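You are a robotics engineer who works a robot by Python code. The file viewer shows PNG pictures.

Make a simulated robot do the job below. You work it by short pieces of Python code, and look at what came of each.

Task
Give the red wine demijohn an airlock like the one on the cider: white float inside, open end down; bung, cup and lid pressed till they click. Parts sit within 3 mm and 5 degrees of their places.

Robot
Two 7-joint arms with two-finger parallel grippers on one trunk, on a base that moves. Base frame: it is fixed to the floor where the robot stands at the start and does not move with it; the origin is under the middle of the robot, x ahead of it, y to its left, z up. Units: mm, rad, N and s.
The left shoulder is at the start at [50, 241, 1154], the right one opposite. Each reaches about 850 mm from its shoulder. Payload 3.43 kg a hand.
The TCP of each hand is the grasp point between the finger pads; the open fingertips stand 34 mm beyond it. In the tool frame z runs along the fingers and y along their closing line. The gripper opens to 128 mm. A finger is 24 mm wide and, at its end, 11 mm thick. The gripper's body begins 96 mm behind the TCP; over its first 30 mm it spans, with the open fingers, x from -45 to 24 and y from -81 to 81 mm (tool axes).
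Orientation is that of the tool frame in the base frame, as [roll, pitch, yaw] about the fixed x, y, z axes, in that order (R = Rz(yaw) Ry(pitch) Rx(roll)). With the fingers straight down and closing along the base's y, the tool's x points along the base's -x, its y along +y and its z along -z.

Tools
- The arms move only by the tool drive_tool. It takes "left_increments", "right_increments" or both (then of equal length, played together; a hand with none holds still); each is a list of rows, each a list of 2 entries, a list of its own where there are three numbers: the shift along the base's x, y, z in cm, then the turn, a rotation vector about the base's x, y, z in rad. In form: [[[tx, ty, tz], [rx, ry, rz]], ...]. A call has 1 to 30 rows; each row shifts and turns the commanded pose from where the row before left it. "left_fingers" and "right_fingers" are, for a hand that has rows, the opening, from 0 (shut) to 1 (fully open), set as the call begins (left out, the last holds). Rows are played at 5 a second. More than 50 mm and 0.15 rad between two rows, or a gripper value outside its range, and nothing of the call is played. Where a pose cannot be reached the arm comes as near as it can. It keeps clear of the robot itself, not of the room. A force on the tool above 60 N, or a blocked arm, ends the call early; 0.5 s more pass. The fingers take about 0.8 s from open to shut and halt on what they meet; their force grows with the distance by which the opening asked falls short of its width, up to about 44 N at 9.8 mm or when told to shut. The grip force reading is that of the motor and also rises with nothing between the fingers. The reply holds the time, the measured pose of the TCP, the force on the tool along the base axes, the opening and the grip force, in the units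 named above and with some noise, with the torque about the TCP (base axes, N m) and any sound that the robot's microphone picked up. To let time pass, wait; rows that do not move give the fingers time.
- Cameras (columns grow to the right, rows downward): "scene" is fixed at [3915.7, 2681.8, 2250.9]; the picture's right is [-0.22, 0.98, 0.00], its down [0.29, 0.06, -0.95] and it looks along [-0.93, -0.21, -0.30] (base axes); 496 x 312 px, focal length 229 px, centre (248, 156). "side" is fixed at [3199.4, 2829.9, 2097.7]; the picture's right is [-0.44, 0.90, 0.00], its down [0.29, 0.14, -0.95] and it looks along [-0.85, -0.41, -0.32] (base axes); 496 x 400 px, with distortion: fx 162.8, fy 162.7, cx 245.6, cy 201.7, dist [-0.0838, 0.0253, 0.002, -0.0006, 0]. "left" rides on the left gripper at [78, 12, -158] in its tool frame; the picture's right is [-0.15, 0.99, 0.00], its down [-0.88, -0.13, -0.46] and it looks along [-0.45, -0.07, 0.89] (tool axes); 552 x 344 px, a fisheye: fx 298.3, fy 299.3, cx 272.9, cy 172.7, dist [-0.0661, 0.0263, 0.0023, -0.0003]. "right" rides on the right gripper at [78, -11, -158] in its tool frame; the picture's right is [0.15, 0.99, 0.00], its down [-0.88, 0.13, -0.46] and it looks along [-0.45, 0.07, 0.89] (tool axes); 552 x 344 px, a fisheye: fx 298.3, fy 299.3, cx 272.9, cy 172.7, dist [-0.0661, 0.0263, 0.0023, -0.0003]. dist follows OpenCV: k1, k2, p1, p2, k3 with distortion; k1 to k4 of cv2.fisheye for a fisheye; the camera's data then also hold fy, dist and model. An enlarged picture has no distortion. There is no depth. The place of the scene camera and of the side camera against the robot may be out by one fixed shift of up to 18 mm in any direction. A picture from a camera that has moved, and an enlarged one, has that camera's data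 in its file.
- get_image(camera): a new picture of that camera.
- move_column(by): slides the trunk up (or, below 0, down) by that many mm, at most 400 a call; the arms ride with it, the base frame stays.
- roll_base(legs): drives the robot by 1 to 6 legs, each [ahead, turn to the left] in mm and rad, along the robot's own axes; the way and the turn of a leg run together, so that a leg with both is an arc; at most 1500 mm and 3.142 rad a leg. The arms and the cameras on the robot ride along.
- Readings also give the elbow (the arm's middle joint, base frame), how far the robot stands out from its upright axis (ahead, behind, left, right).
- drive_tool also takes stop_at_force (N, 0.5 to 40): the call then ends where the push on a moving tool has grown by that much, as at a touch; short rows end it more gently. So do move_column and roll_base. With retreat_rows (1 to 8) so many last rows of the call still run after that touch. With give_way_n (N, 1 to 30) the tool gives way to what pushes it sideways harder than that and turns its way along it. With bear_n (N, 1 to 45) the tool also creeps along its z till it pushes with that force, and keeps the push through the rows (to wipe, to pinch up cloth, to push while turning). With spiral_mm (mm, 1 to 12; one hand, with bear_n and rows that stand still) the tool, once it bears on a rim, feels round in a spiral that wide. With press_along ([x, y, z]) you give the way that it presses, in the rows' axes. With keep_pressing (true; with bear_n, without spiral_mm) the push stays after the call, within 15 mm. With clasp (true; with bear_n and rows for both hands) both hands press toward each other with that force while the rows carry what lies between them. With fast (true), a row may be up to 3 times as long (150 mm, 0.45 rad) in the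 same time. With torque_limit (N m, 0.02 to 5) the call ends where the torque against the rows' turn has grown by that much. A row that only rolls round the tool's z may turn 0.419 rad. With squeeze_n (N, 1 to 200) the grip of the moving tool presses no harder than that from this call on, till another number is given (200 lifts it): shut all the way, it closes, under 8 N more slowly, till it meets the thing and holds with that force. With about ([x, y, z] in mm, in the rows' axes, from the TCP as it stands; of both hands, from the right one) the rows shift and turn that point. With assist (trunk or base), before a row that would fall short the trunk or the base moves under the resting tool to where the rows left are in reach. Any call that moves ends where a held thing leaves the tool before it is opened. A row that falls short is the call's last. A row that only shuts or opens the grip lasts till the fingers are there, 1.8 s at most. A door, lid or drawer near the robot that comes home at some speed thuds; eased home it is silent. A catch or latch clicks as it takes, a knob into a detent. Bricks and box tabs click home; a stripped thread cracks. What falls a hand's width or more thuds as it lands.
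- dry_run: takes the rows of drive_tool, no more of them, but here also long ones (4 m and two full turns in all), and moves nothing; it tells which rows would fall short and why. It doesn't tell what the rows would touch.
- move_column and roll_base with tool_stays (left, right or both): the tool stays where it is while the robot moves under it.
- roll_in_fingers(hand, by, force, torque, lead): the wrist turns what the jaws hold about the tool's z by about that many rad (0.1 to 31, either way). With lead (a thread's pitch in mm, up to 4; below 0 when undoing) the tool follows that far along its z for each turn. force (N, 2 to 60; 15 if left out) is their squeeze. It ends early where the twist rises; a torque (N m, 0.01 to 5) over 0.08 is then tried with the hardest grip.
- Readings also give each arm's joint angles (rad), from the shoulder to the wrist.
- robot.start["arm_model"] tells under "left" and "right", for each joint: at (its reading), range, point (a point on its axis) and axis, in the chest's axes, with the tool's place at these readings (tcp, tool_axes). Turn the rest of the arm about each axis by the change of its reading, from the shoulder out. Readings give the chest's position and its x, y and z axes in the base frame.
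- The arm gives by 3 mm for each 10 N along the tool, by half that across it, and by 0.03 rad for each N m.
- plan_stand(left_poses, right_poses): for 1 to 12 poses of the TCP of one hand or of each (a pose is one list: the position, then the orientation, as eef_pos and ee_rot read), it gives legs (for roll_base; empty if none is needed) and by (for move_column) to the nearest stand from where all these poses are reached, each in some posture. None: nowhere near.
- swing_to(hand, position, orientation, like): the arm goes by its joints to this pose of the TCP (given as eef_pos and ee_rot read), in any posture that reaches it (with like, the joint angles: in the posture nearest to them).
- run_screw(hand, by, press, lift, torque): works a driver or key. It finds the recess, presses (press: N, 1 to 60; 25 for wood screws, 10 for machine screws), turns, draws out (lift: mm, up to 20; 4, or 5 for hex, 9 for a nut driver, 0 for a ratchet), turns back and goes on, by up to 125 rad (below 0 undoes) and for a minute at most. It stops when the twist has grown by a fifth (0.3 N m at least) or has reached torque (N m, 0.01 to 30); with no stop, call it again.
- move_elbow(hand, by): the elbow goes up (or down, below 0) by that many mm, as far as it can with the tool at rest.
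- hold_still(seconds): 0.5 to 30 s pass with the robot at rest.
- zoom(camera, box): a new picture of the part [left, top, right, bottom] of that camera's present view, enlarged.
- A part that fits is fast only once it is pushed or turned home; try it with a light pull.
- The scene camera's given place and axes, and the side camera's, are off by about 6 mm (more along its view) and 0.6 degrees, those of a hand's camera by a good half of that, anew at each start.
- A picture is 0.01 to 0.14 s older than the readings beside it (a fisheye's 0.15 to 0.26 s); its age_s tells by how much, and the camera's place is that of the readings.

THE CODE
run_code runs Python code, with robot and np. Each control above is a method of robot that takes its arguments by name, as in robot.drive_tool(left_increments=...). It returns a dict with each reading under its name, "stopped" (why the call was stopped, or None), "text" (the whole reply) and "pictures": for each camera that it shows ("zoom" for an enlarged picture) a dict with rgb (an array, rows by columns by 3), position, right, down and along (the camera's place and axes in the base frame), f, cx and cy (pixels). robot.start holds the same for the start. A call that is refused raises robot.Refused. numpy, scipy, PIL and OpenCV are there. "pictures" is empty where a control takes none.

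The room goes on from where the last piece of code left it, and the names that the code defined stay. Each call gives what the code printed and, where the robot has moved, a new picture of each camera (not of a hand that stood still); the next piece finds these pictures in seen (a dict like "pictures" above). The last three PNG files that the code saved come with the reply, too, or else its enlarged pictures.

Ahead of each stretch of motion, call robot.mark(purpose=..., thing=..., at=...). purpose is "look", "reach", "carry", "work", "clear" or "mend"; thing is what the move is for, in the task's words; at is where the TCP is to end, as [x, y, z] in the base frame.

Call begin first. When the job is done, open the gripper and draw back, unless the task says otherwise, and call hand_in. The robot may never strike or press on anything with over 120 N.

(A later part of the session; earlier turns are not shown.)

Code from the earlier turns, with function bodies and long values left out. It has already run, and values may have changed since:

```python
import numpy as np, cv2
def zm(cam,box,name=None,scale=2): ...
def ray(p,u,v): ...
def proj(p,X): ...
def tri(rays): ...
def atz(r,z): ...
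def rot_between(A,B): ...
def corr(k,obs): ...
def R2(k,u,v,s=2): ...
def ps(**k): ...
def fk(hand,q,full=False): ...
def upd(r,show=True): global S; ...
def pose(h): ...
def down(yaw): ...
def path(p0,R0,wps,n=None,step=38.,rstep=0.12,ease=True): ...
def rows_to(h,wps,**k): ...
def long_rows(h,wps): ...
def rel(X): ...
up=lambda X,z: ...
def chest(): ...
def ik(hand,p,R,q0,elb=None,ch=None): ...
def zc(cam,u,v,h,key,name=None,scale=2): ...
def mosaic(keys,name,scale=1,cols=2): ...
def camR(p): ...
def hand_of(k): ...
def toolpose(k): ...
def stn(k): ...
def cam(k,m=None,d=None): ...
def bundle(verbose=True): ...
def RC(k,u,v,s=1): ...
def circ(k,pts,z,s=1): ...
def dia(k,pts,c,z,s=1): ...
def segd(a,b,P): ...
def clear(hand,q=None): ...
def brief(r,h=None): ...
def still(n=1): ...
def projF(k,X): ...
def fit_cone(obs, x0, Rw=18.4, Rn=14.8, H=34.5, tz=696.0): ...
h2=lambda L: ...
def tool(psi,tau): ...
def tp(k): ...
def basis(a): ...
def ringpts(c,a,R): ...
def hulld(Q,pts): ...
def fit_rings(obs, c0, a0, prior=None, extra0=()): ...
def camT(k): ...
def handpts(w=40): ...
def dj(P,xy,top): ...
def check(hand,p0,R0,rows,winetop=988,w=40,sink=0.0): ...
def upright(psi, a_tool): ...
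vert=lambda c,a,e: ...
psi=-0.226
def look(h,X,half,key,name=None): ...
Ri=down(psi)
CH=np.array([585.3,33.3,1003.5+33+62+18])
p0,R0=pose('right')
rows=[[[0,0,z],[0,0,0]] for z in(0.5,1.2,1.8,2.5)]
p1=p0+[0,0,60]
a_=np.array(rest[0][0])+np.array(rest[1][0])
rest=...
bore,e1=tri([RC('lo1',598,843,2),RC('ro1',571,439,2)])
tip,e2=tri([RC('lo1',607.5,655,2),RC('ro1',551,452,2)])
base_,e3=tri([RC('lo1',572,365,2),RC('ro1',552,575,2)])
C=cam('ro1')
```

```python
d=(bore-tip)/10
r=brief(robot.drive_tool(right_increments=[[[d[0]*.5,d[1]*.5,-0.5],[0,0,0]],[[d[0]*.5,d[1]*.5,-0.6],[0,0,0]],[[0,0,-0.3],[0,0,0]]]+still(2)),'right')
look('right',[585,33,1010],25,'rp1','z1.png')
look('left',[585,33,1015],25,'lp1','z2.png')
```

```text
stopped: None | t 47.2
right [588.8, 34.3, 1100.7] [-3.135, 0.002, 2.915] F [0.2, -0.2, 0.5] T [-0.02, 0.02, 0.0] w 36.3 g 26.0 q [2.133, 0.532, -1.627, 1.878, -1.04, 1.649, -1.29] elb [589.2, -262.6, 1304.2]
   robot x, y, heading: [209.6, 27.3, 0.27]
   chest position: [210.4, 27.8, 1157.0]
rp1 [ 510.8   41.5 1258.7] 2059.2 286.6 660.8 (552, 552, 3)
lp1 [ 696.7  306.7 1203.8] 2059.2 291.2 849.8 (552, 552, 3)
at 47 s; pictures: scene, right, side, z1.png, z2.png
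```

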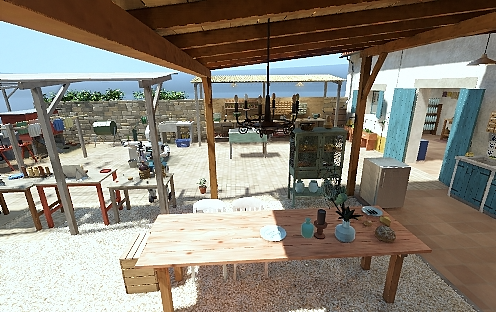

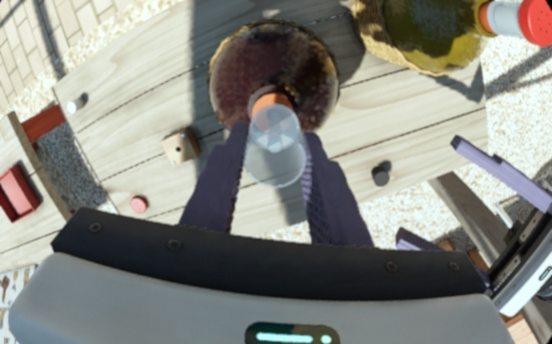

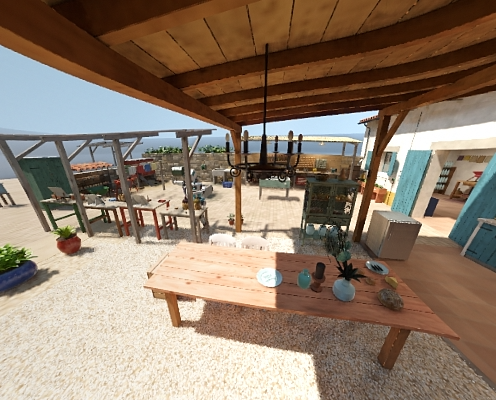

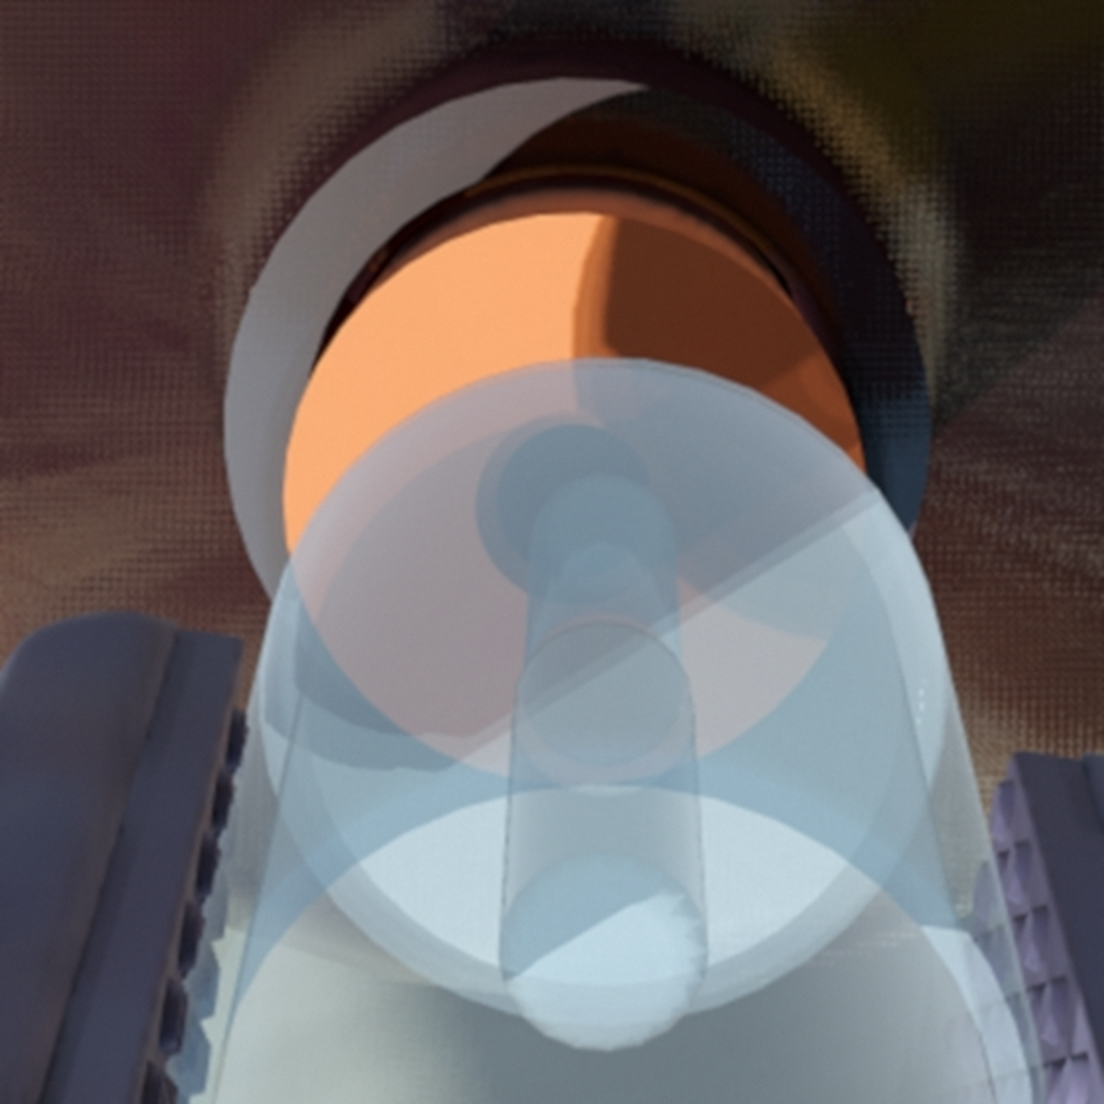

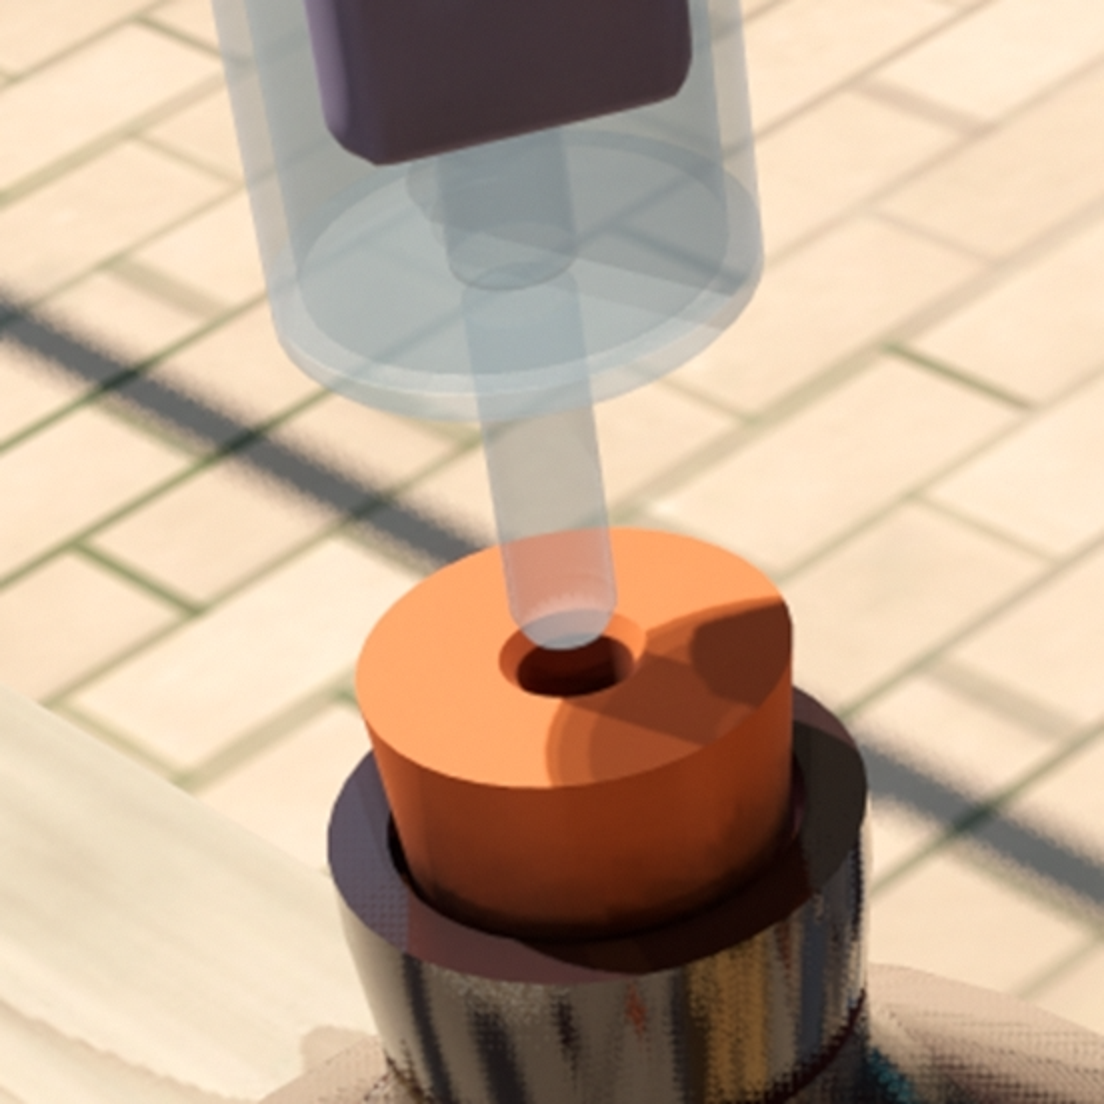

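```python
bore,e1=tri([RC('lp1',573,653,2),RC('rp1',573,503,2)])
tip,e2=tri([RC('lp1',564,617,2),RC('rp1',602,542,2)])
print(tip-bore,e1,e2); d=(bore-tip)/10
rows=[[[d[0],d[1],-0.1],[0,0,0]],[[0,0,-0.2],[0,0,0]],[[0,0,-0.3],[0,0,0]]]+[[[0,0,-0.45],[0,0,0]]]*5+[[[0,0,-0.3],[0,0,0]]]*3
robot.mark(purpose='work',thing='cup',at=[589,33,1064])
r=brief(robot.drive_tool(right_increments=rows,stop_at_force=8),'right')
look('left',[585,33,1015],25,'lp2','z2.png')
```

```text
[1.16 1.82 5.  ] [0.4, 0.4] [0.5, 0.5]
stopped: stopped in row 11 (right hand): the force on the tool changed by as much as was asked; the commanded pose now lies on the row's line, as far along as the tool got | t 50.2
right [587.6, 32.0, 1067.7] [-3.14, 0.006, 2.914] F [0.5, 1.0, -0.1] T [0.01, 0.0, 0.03] w 36.3 g 25.7 q [2.077, 0.552, -1.653, 1.953, -1.108, 1.588, -1.257] elb [595.7, -265.6, 1286.6]
   robot x, y, heading: [209.6, 27.3, 0.27]
   chest position: [210.4, 27.8, 1157.0]
   heard: snap, pop
   stopped in row 11 (right hand): the force on the tool changed by as much as was asked; the commanded pose now lies on the row's line, as far along as the tool got
lp2 [ 696.7  306.6 1203.8] 2059.2 291.2 848.8 (552, 552, 3)
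at 50 s; pictures: scene, right, side, z2.png
```

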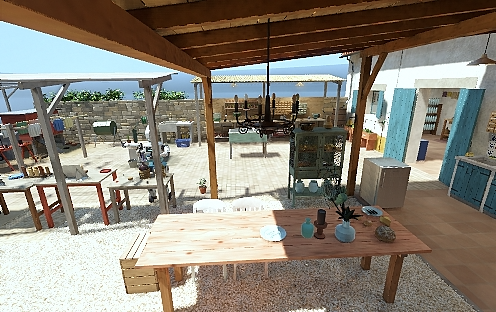

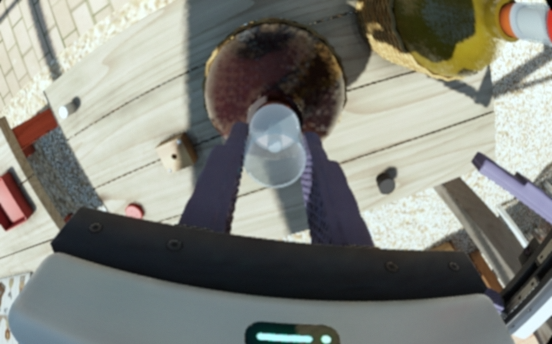

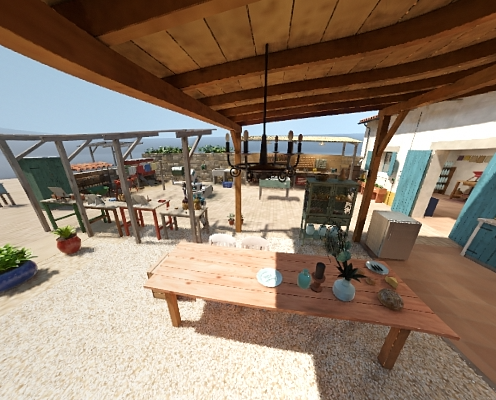

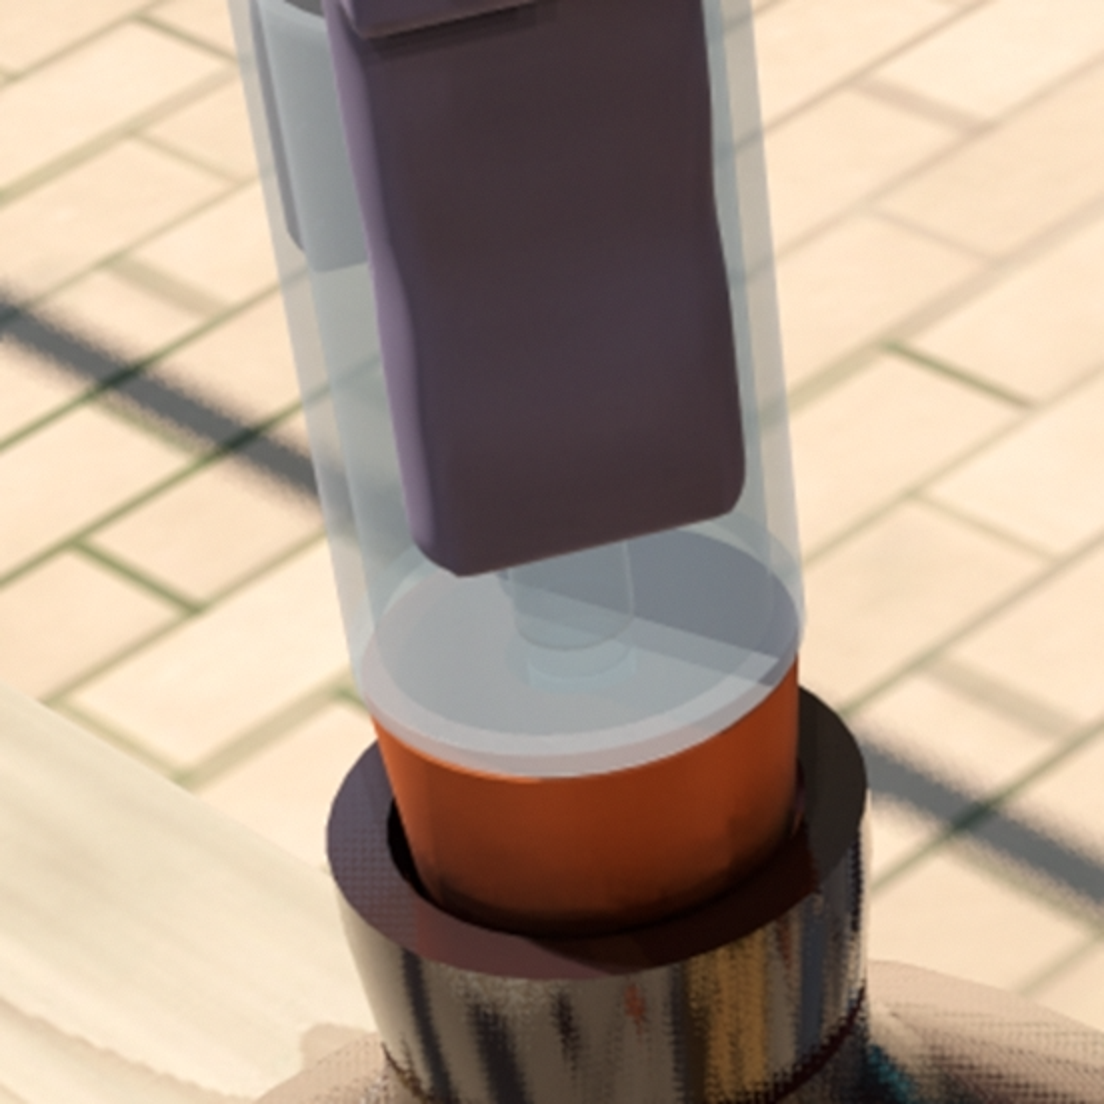

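```python
r=brief(robot.drive_tool(right_increments=still(8),bear_n=20),'right')
look('left',[585,33,1015],25,'lp3','z2.png')
```

```text
stopped: None | t 52.0
right [587.9, 31.9, 1067.6] [-3.141, 0.004, 2.914] F [1.0, -2.1, 19.9] T [-0.25, 0.01, 0.01] w 36.3 g 26.1 q [2.072, 0.555, -1.649, 1.95, -1.11, 1.59, -1.26] elb [591.9, -268.2, 1288.0]
   robot x, y, heading: [209.6, 27.3, 0.27]
   chest position: [209.7, 27.6, 1157.0]
lp3 [ 694.8  306.  1203.5] 2059.2 299.2 849.3 (552, 552, 3)
at 52 s; pictures: scene, side, z2.png
```

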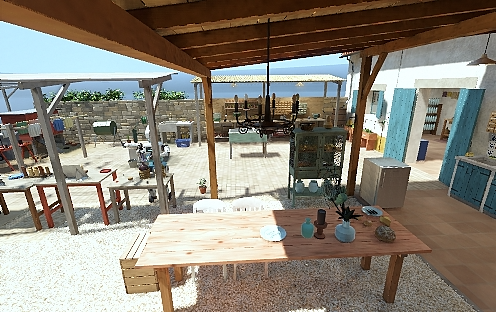

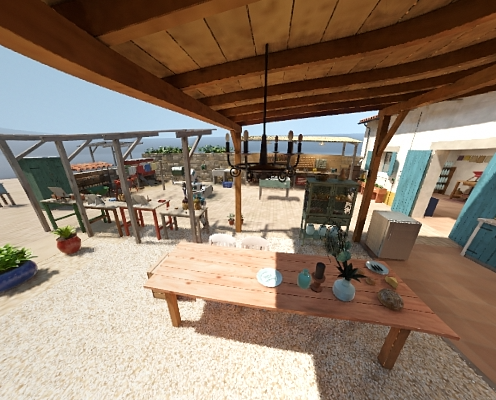

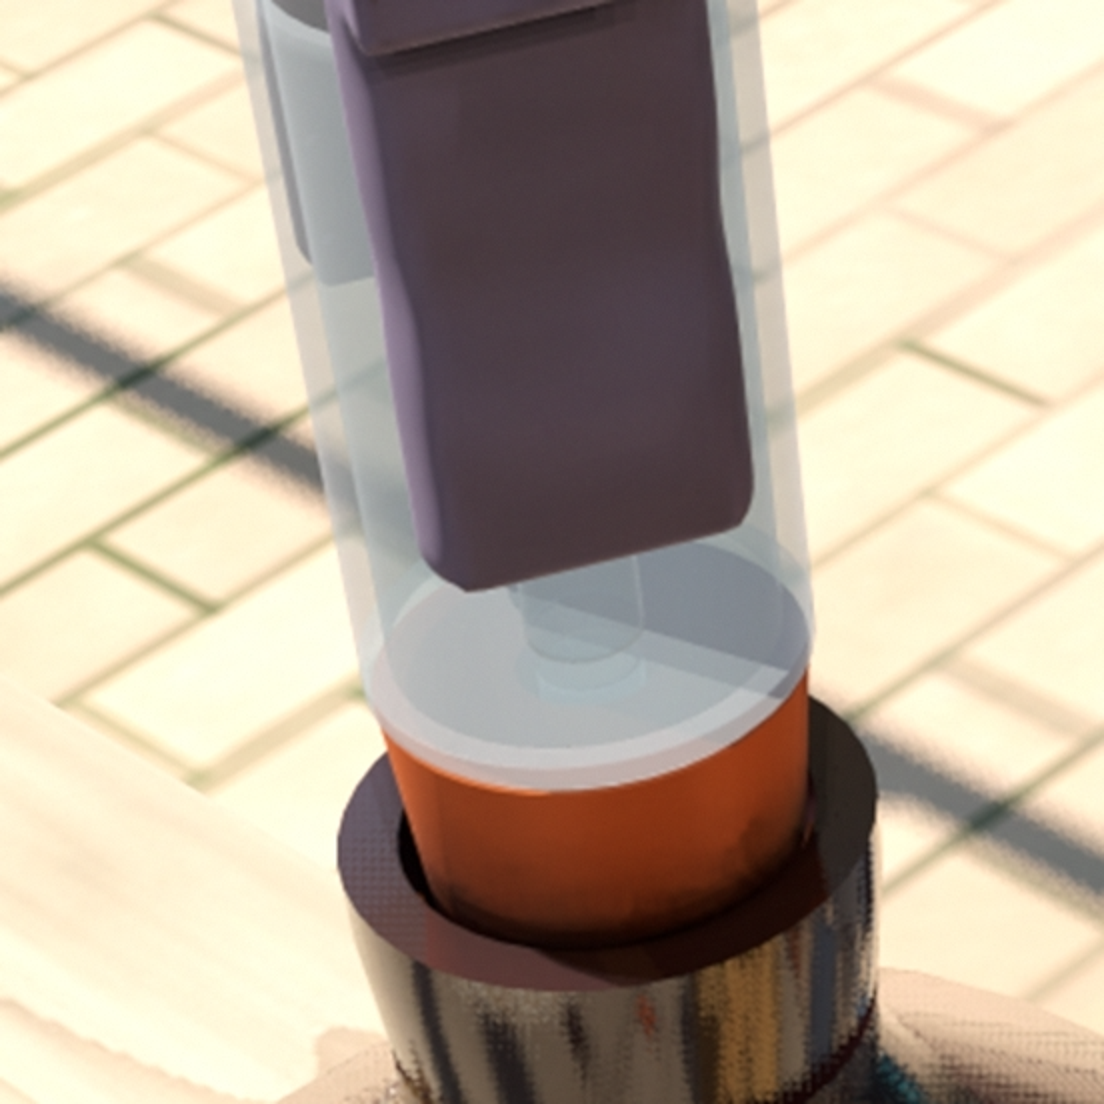

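```python
r=brief(robot.drive_tool(right_increments=[[[0,0,0.15],[0,0,0]]]*3+[[[0,0,0.06],[0,0,0]]]*8+still(2),stop_at_force=24),'right')
look('left',[585,33,1015],25,'lp4','z2.png')
```

```text
stopped: None | t 54.8
right [587.9, 32.5, 1067.8] [-3.14, 0.004, 2.914] F [2.7, -1.4, -2.0] T [-0.13, -0.18, 0.02] w 36.3 g 26.4 q [2.07, 0.552, -1.644, 1.95, -1.11, 1.595, -1.253] elb [594.4, -267.9, 1288.6]
   robot x, y, heading: [209.6, 27.3, 0.27]
   chest position: [211.3, 28.4, 1157.2]
lp4 [ 697.4  306.  1202.9] 2059.2 287.5 852.6 (552, 552, 3)
at 55 s; pictures: scene, side, z2.png
```

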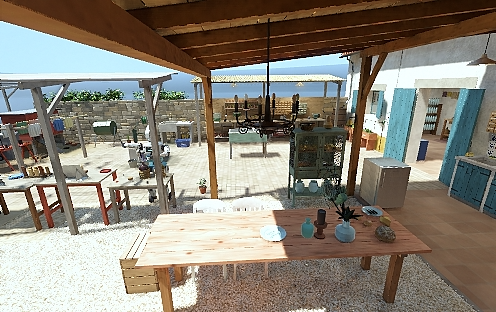

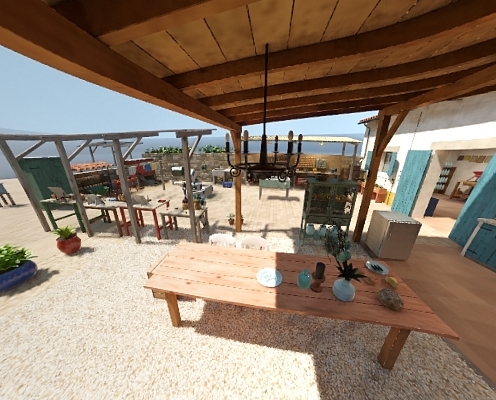

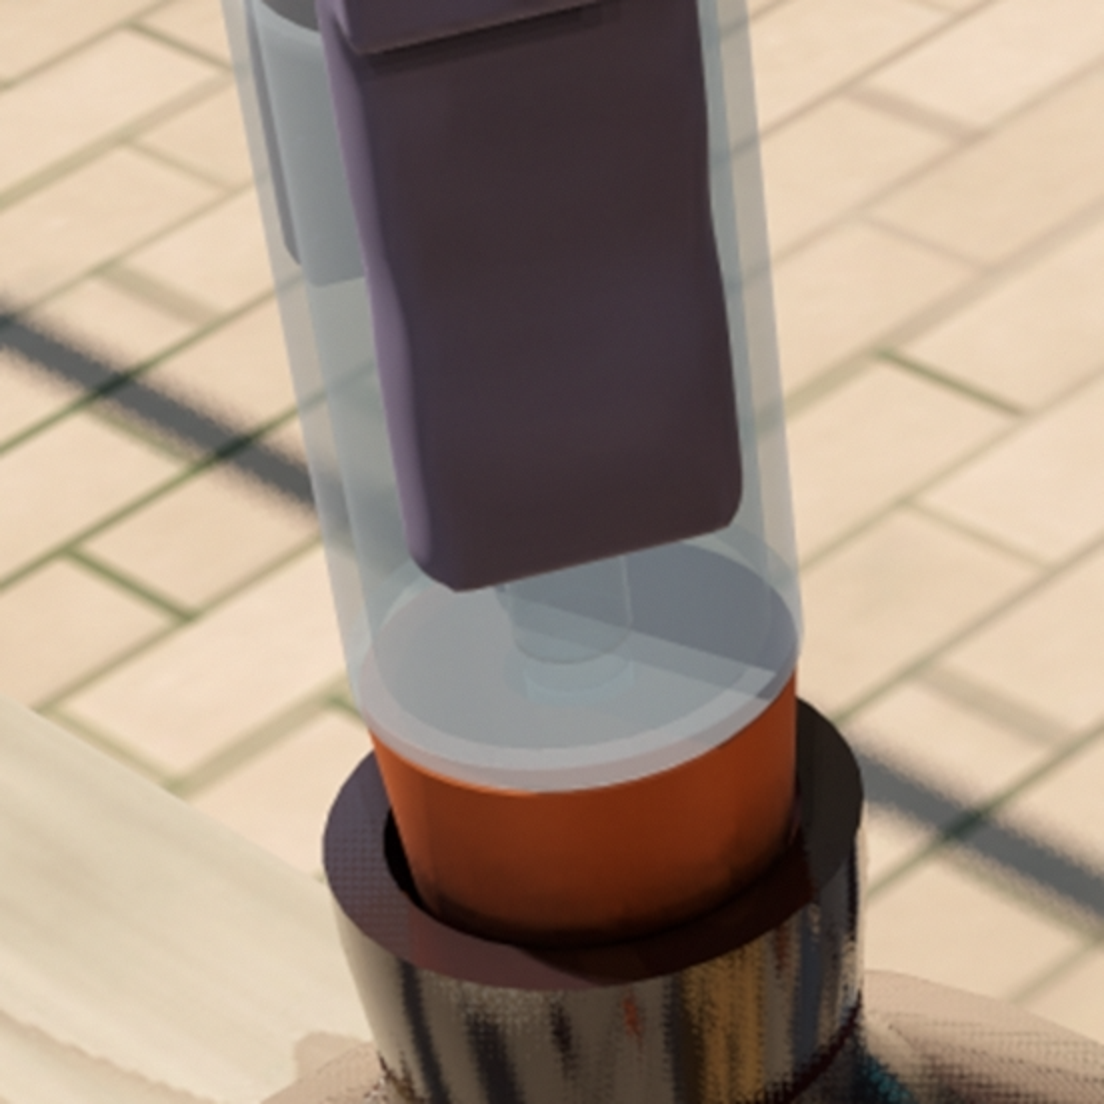

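```python
r=brief(robot.drive_tool(right_increments=[[[0,0,0.05],[0,0,0]]]*4+still(3),stop_at_force=5),'right')
look('left',[585,33,1015],25,'lp5','z2.png')
```

```text
stopped: None | t 56.4
right [587.8, 31.9, 1068.8] [3.139, 0.001, 2.912] F [0.2, 0.6, -1.7] T [-0.02, -0.07, -0.02] w 36.3 g 25.7 q [2.072, 0.555, -1.641, 1.946, -1.105, 1.599, -1.26] elb [595.8, -269.0, 1289.2]
   robot x, y, heading: [209.6, 27.3, 0.27]
   chest position: [211.1, 28.5, 1157.2]
lp5 [ 697.2  306.1 1202.8] 2059.2 288.9 853.5 (552, 552, 3)
at 56 s; pictures: scene, side, z2.png
```

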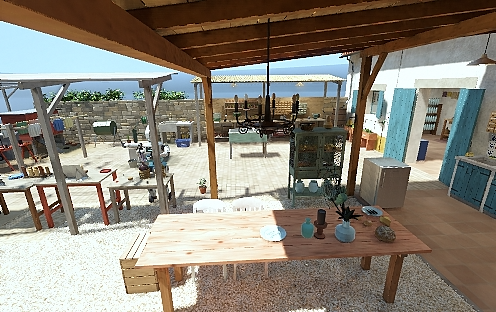

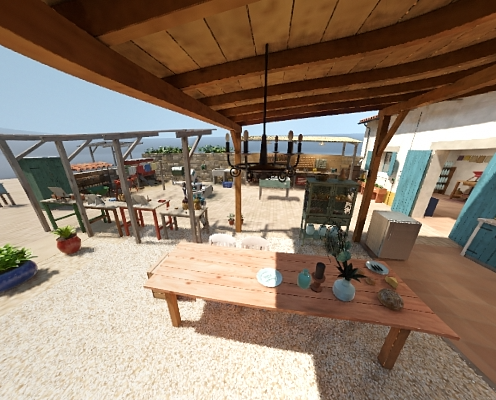

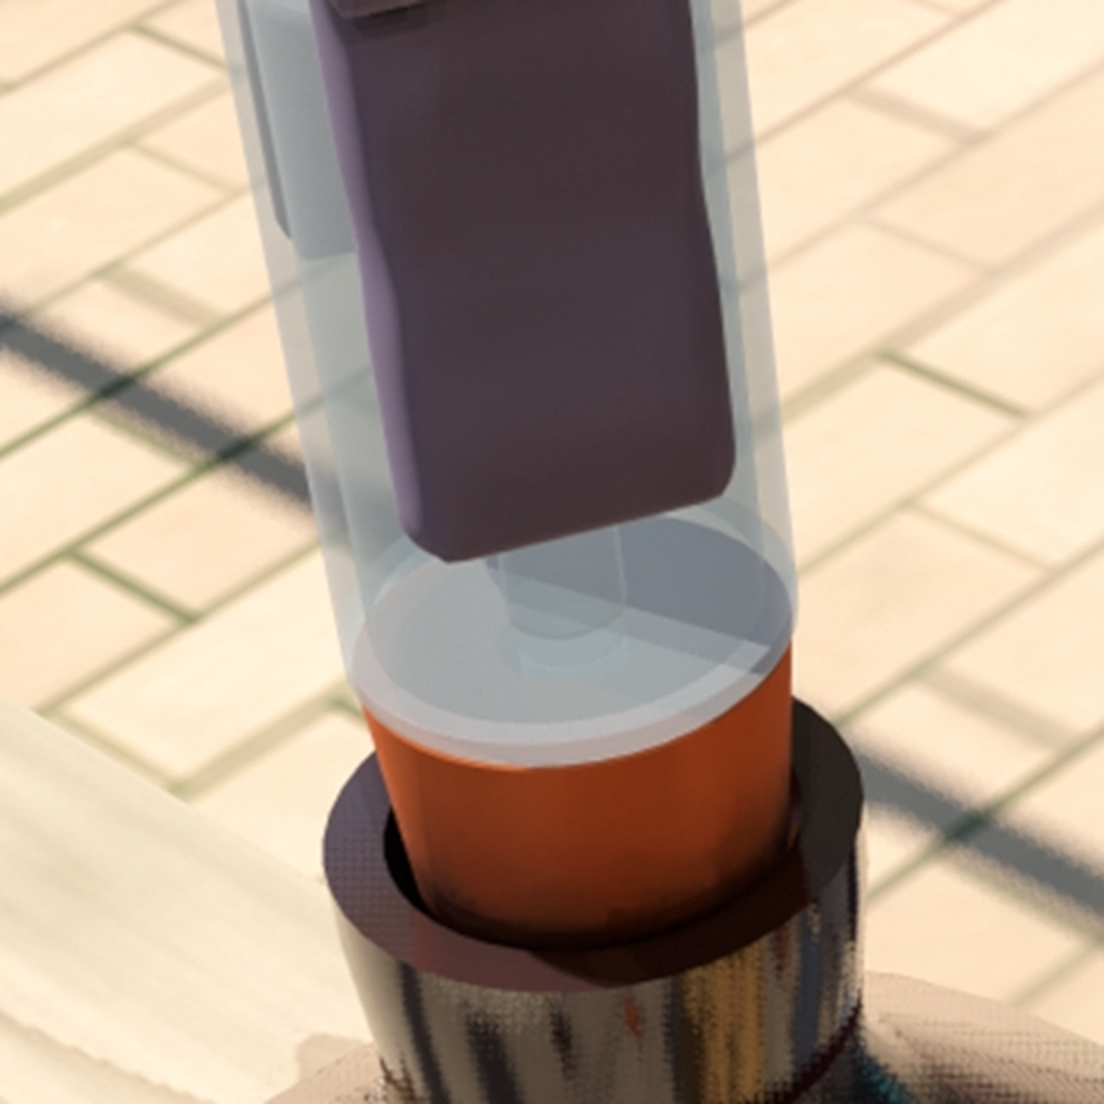

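```python
look('right',[586,33,1003],25,'rq1','z1.png')
```

```text
rq1 [ 509.4   38.9 1227.8] 2059.2 277.7 578.9 (552, 552, 3)
at 56 s; pictures: z1.png
```

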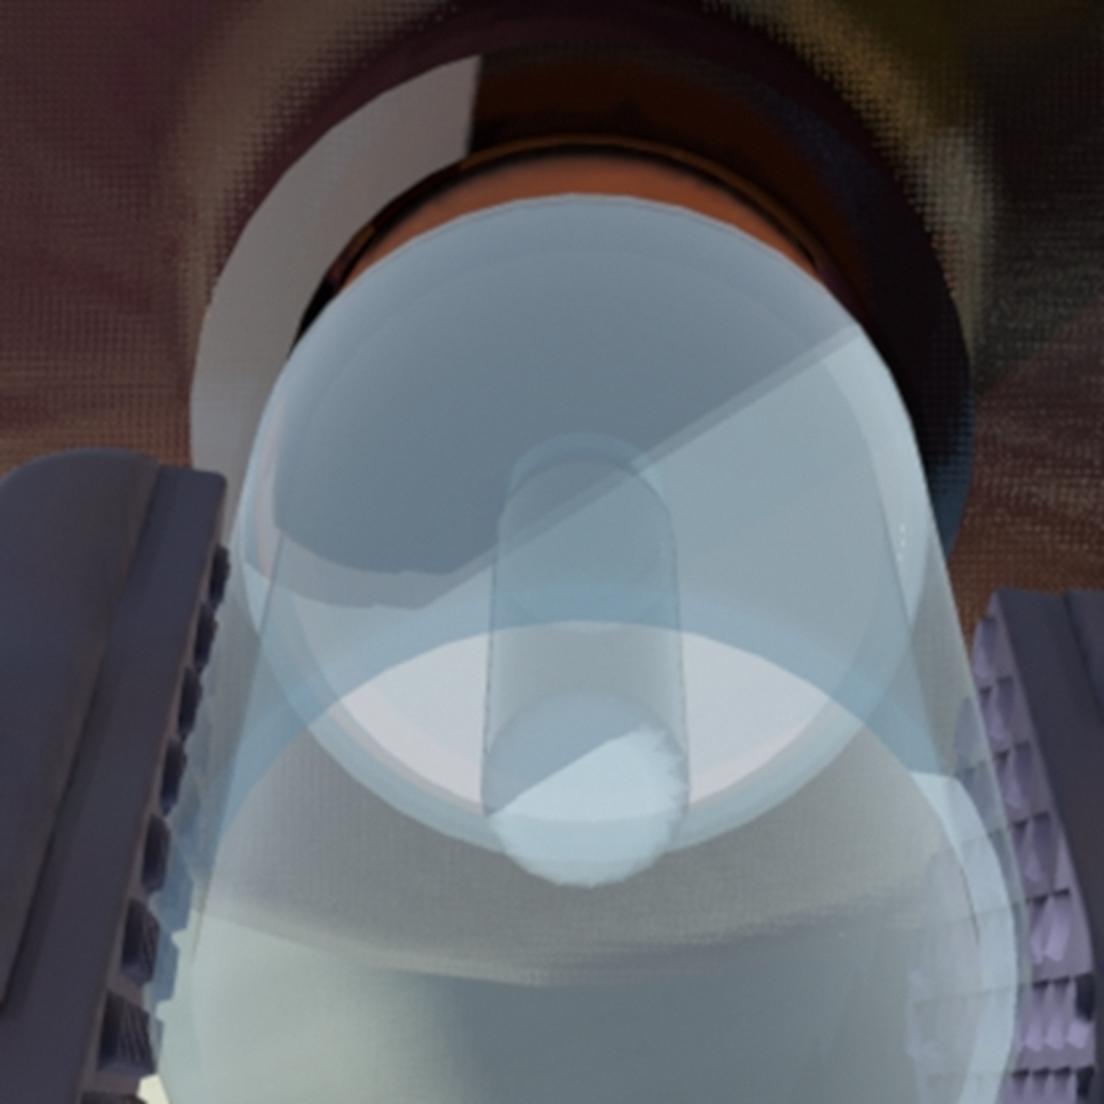

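```python
robot.mark(purpose='mend',thing='orange bung',at=[588,32,1067])
mv=lambda x,y,z:[[x/10,y/10,z/10],[0,0,0]]
rows=[mv(.2,-.1,3),mv(.25,-.1,3),mv(0,0,0),mv(0,0,-2),mv(0,0,-2),mv(0,0,-1.5)]+[mv(0,0,-.8)]*6+still(2)
r=brief(robot.drive_tool(right_increments=rows),'right')
look('left',[585,33,1015],25,'lp6','z2.png')
```

```text
stopped: None | t 59.2
right [587.1, 34.6, 1066.3] [-3.139, 0.001, 2.914] F [0.9, -0.8, 4.5] T [-0.09, -0.06, 0.03] w 36.3 g 26.1 q [2.065, 0.552, -1.641, 1.948, -1.112, 1.599, -1.255] elb [595.8, -265.2, 1286.7]
   robot x, y, heading: [209.6, 27.3, 0.27]
   chest position: [210.8, 28.3, 1157.2]
lp6 [ 696.9  305.9 1202.9] 2059.2 289.8 852.1 (552, 552, 3)
at 59 s; pictures: scene, side, z2.png
```

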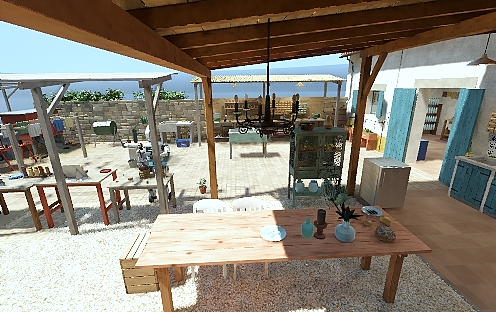

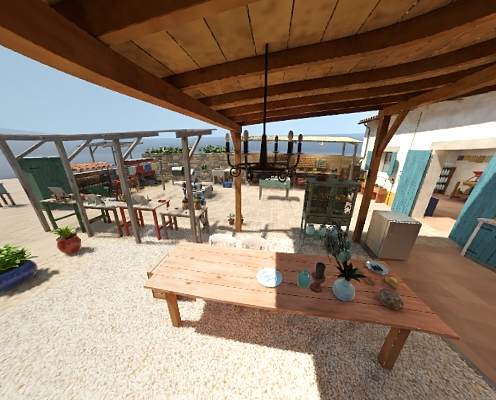

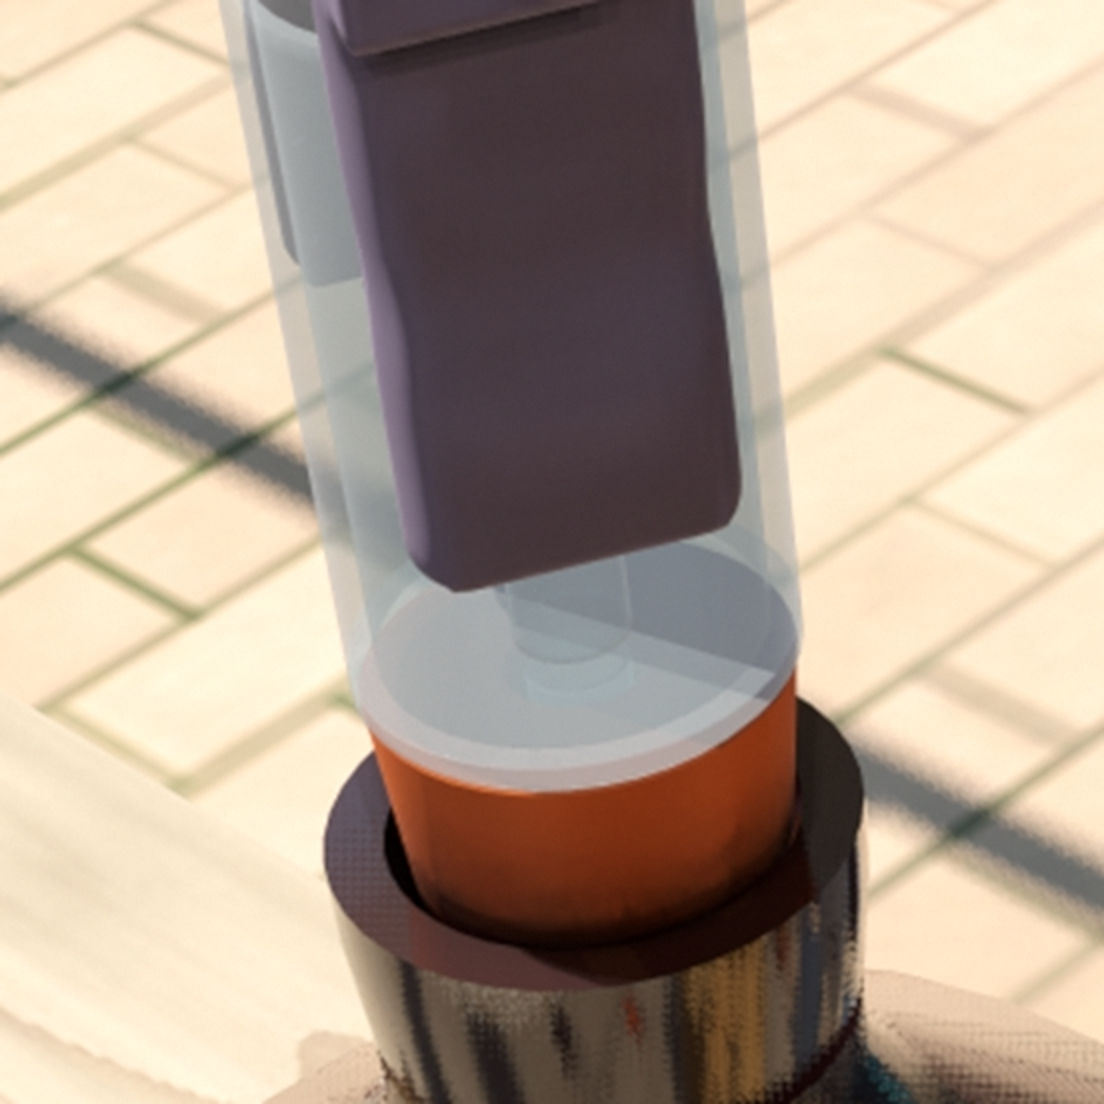

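```python
r=brief(robot.drive_tool(right_increments=still(8),bear_n=25),'right')
look('left',[585,33,1015],25,'lp7','z2.png')
```

```text
stopped: None | t 61.0
right [586.9, 34.7, 1066.3] [-3.141, 0.003, 2.913] F [1.5, -4.7, 24.8] T [-0.28, 0.0, 0.01] w 36.3 g 25.7 q [2.059, 0.552, -1.639, 1.946, -1.117, 1.599, -1.253] elb [597.9, -267.3, 1289.2]
   robot x, y, heading: [209.6, 27.3, 0.27]
   chest position: [208.7, 27.5, 1158.5]
lp7 [ 694.9  305.5 1205.8] 2059.2 292.6 833.9 (552, 552, 3)
at 61 s; pictures: scene, side, z2.png
```

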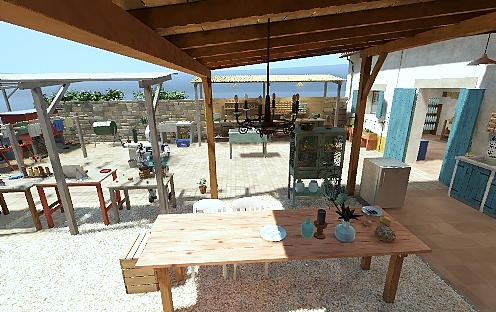

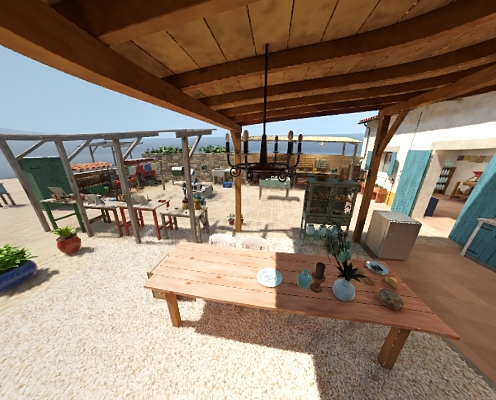

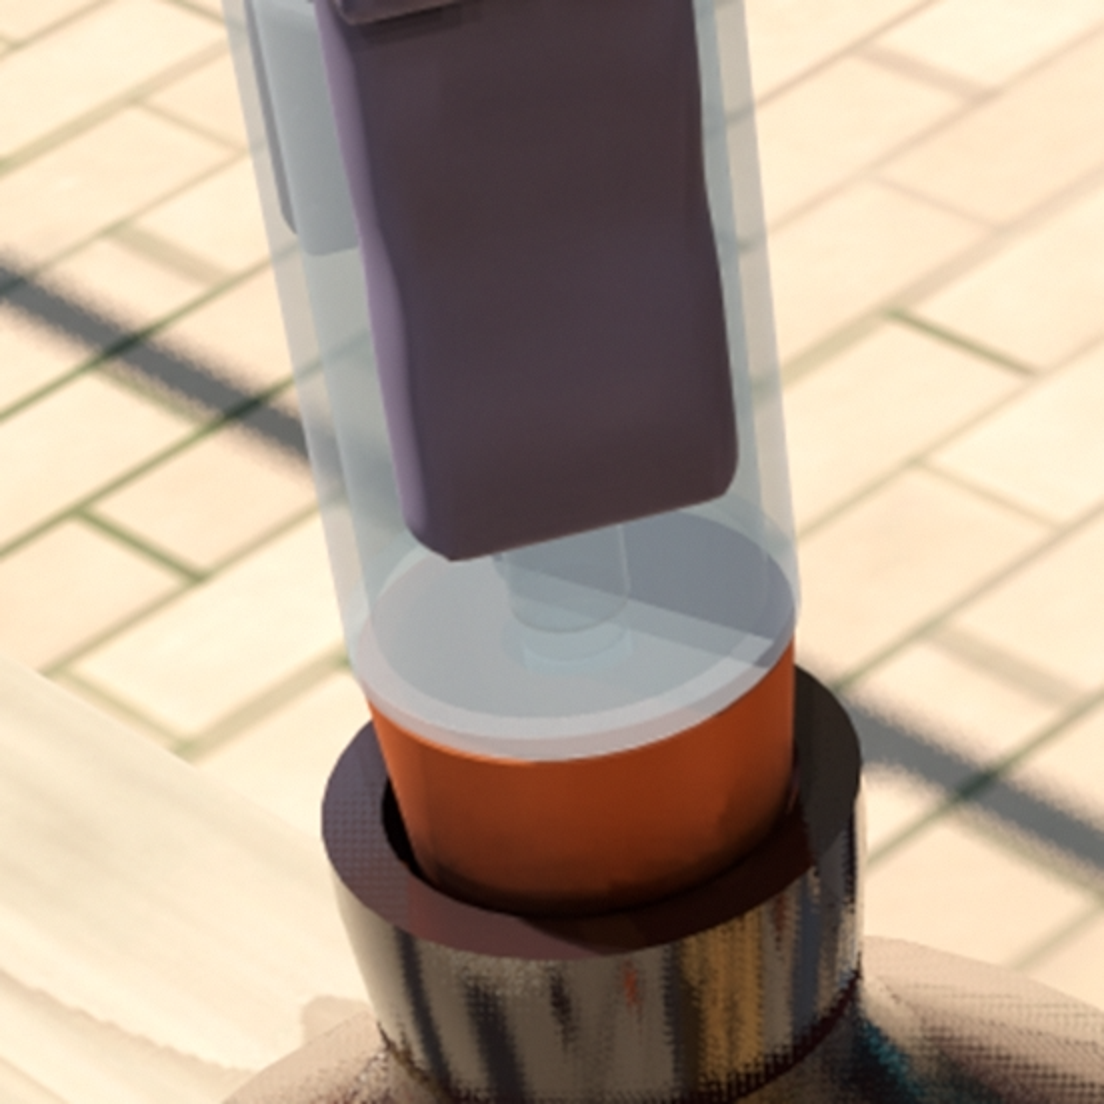

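```python
rows=[mv(0,0,1.5)]*5+[mv(0,0,.7)]*9+[mv(0,0,2.5),mv(0,0,4.5)]+[mv(0,0,5)]*3+[mv(0,0,2.5)]+still(2)
r=brief(robot.drive_tool(right_increments=rows,stop_at_force=30),'right')
look('left',[585,33,1018],30,'lr1','z2.png')
look('right',[586,33,1003],30,'rr1','z1.png')
```

```text
stopped: None | t 65.6
right [587.7, 34.3, 1094.7] [3.14, -0.003, 2.915] F [0.0, 0.1, -1.0] T [0.0, 0.01, 0.0] w 36.3 g 25.9 q [2.091, 0.546, -1.593, 1.902, -1.066, 1.656, -1.269] elb [593.2, -264.6, 1296.6]
   robot x, y, heading: [209.6, 27.3, 0.27]
   chest position: [211.1, 27.7, 1158.0]
lr1 [ 696.   306.1 1203. ] 2059.2 293.6 870.4 (552, 552, 3)
rr1 [ 508.9   39.6 1251.9] 2059.2 283.7 629.0 (552, 552, 3)
at 66 s; pictures: scene, right, side, z2.png, z1.png
```

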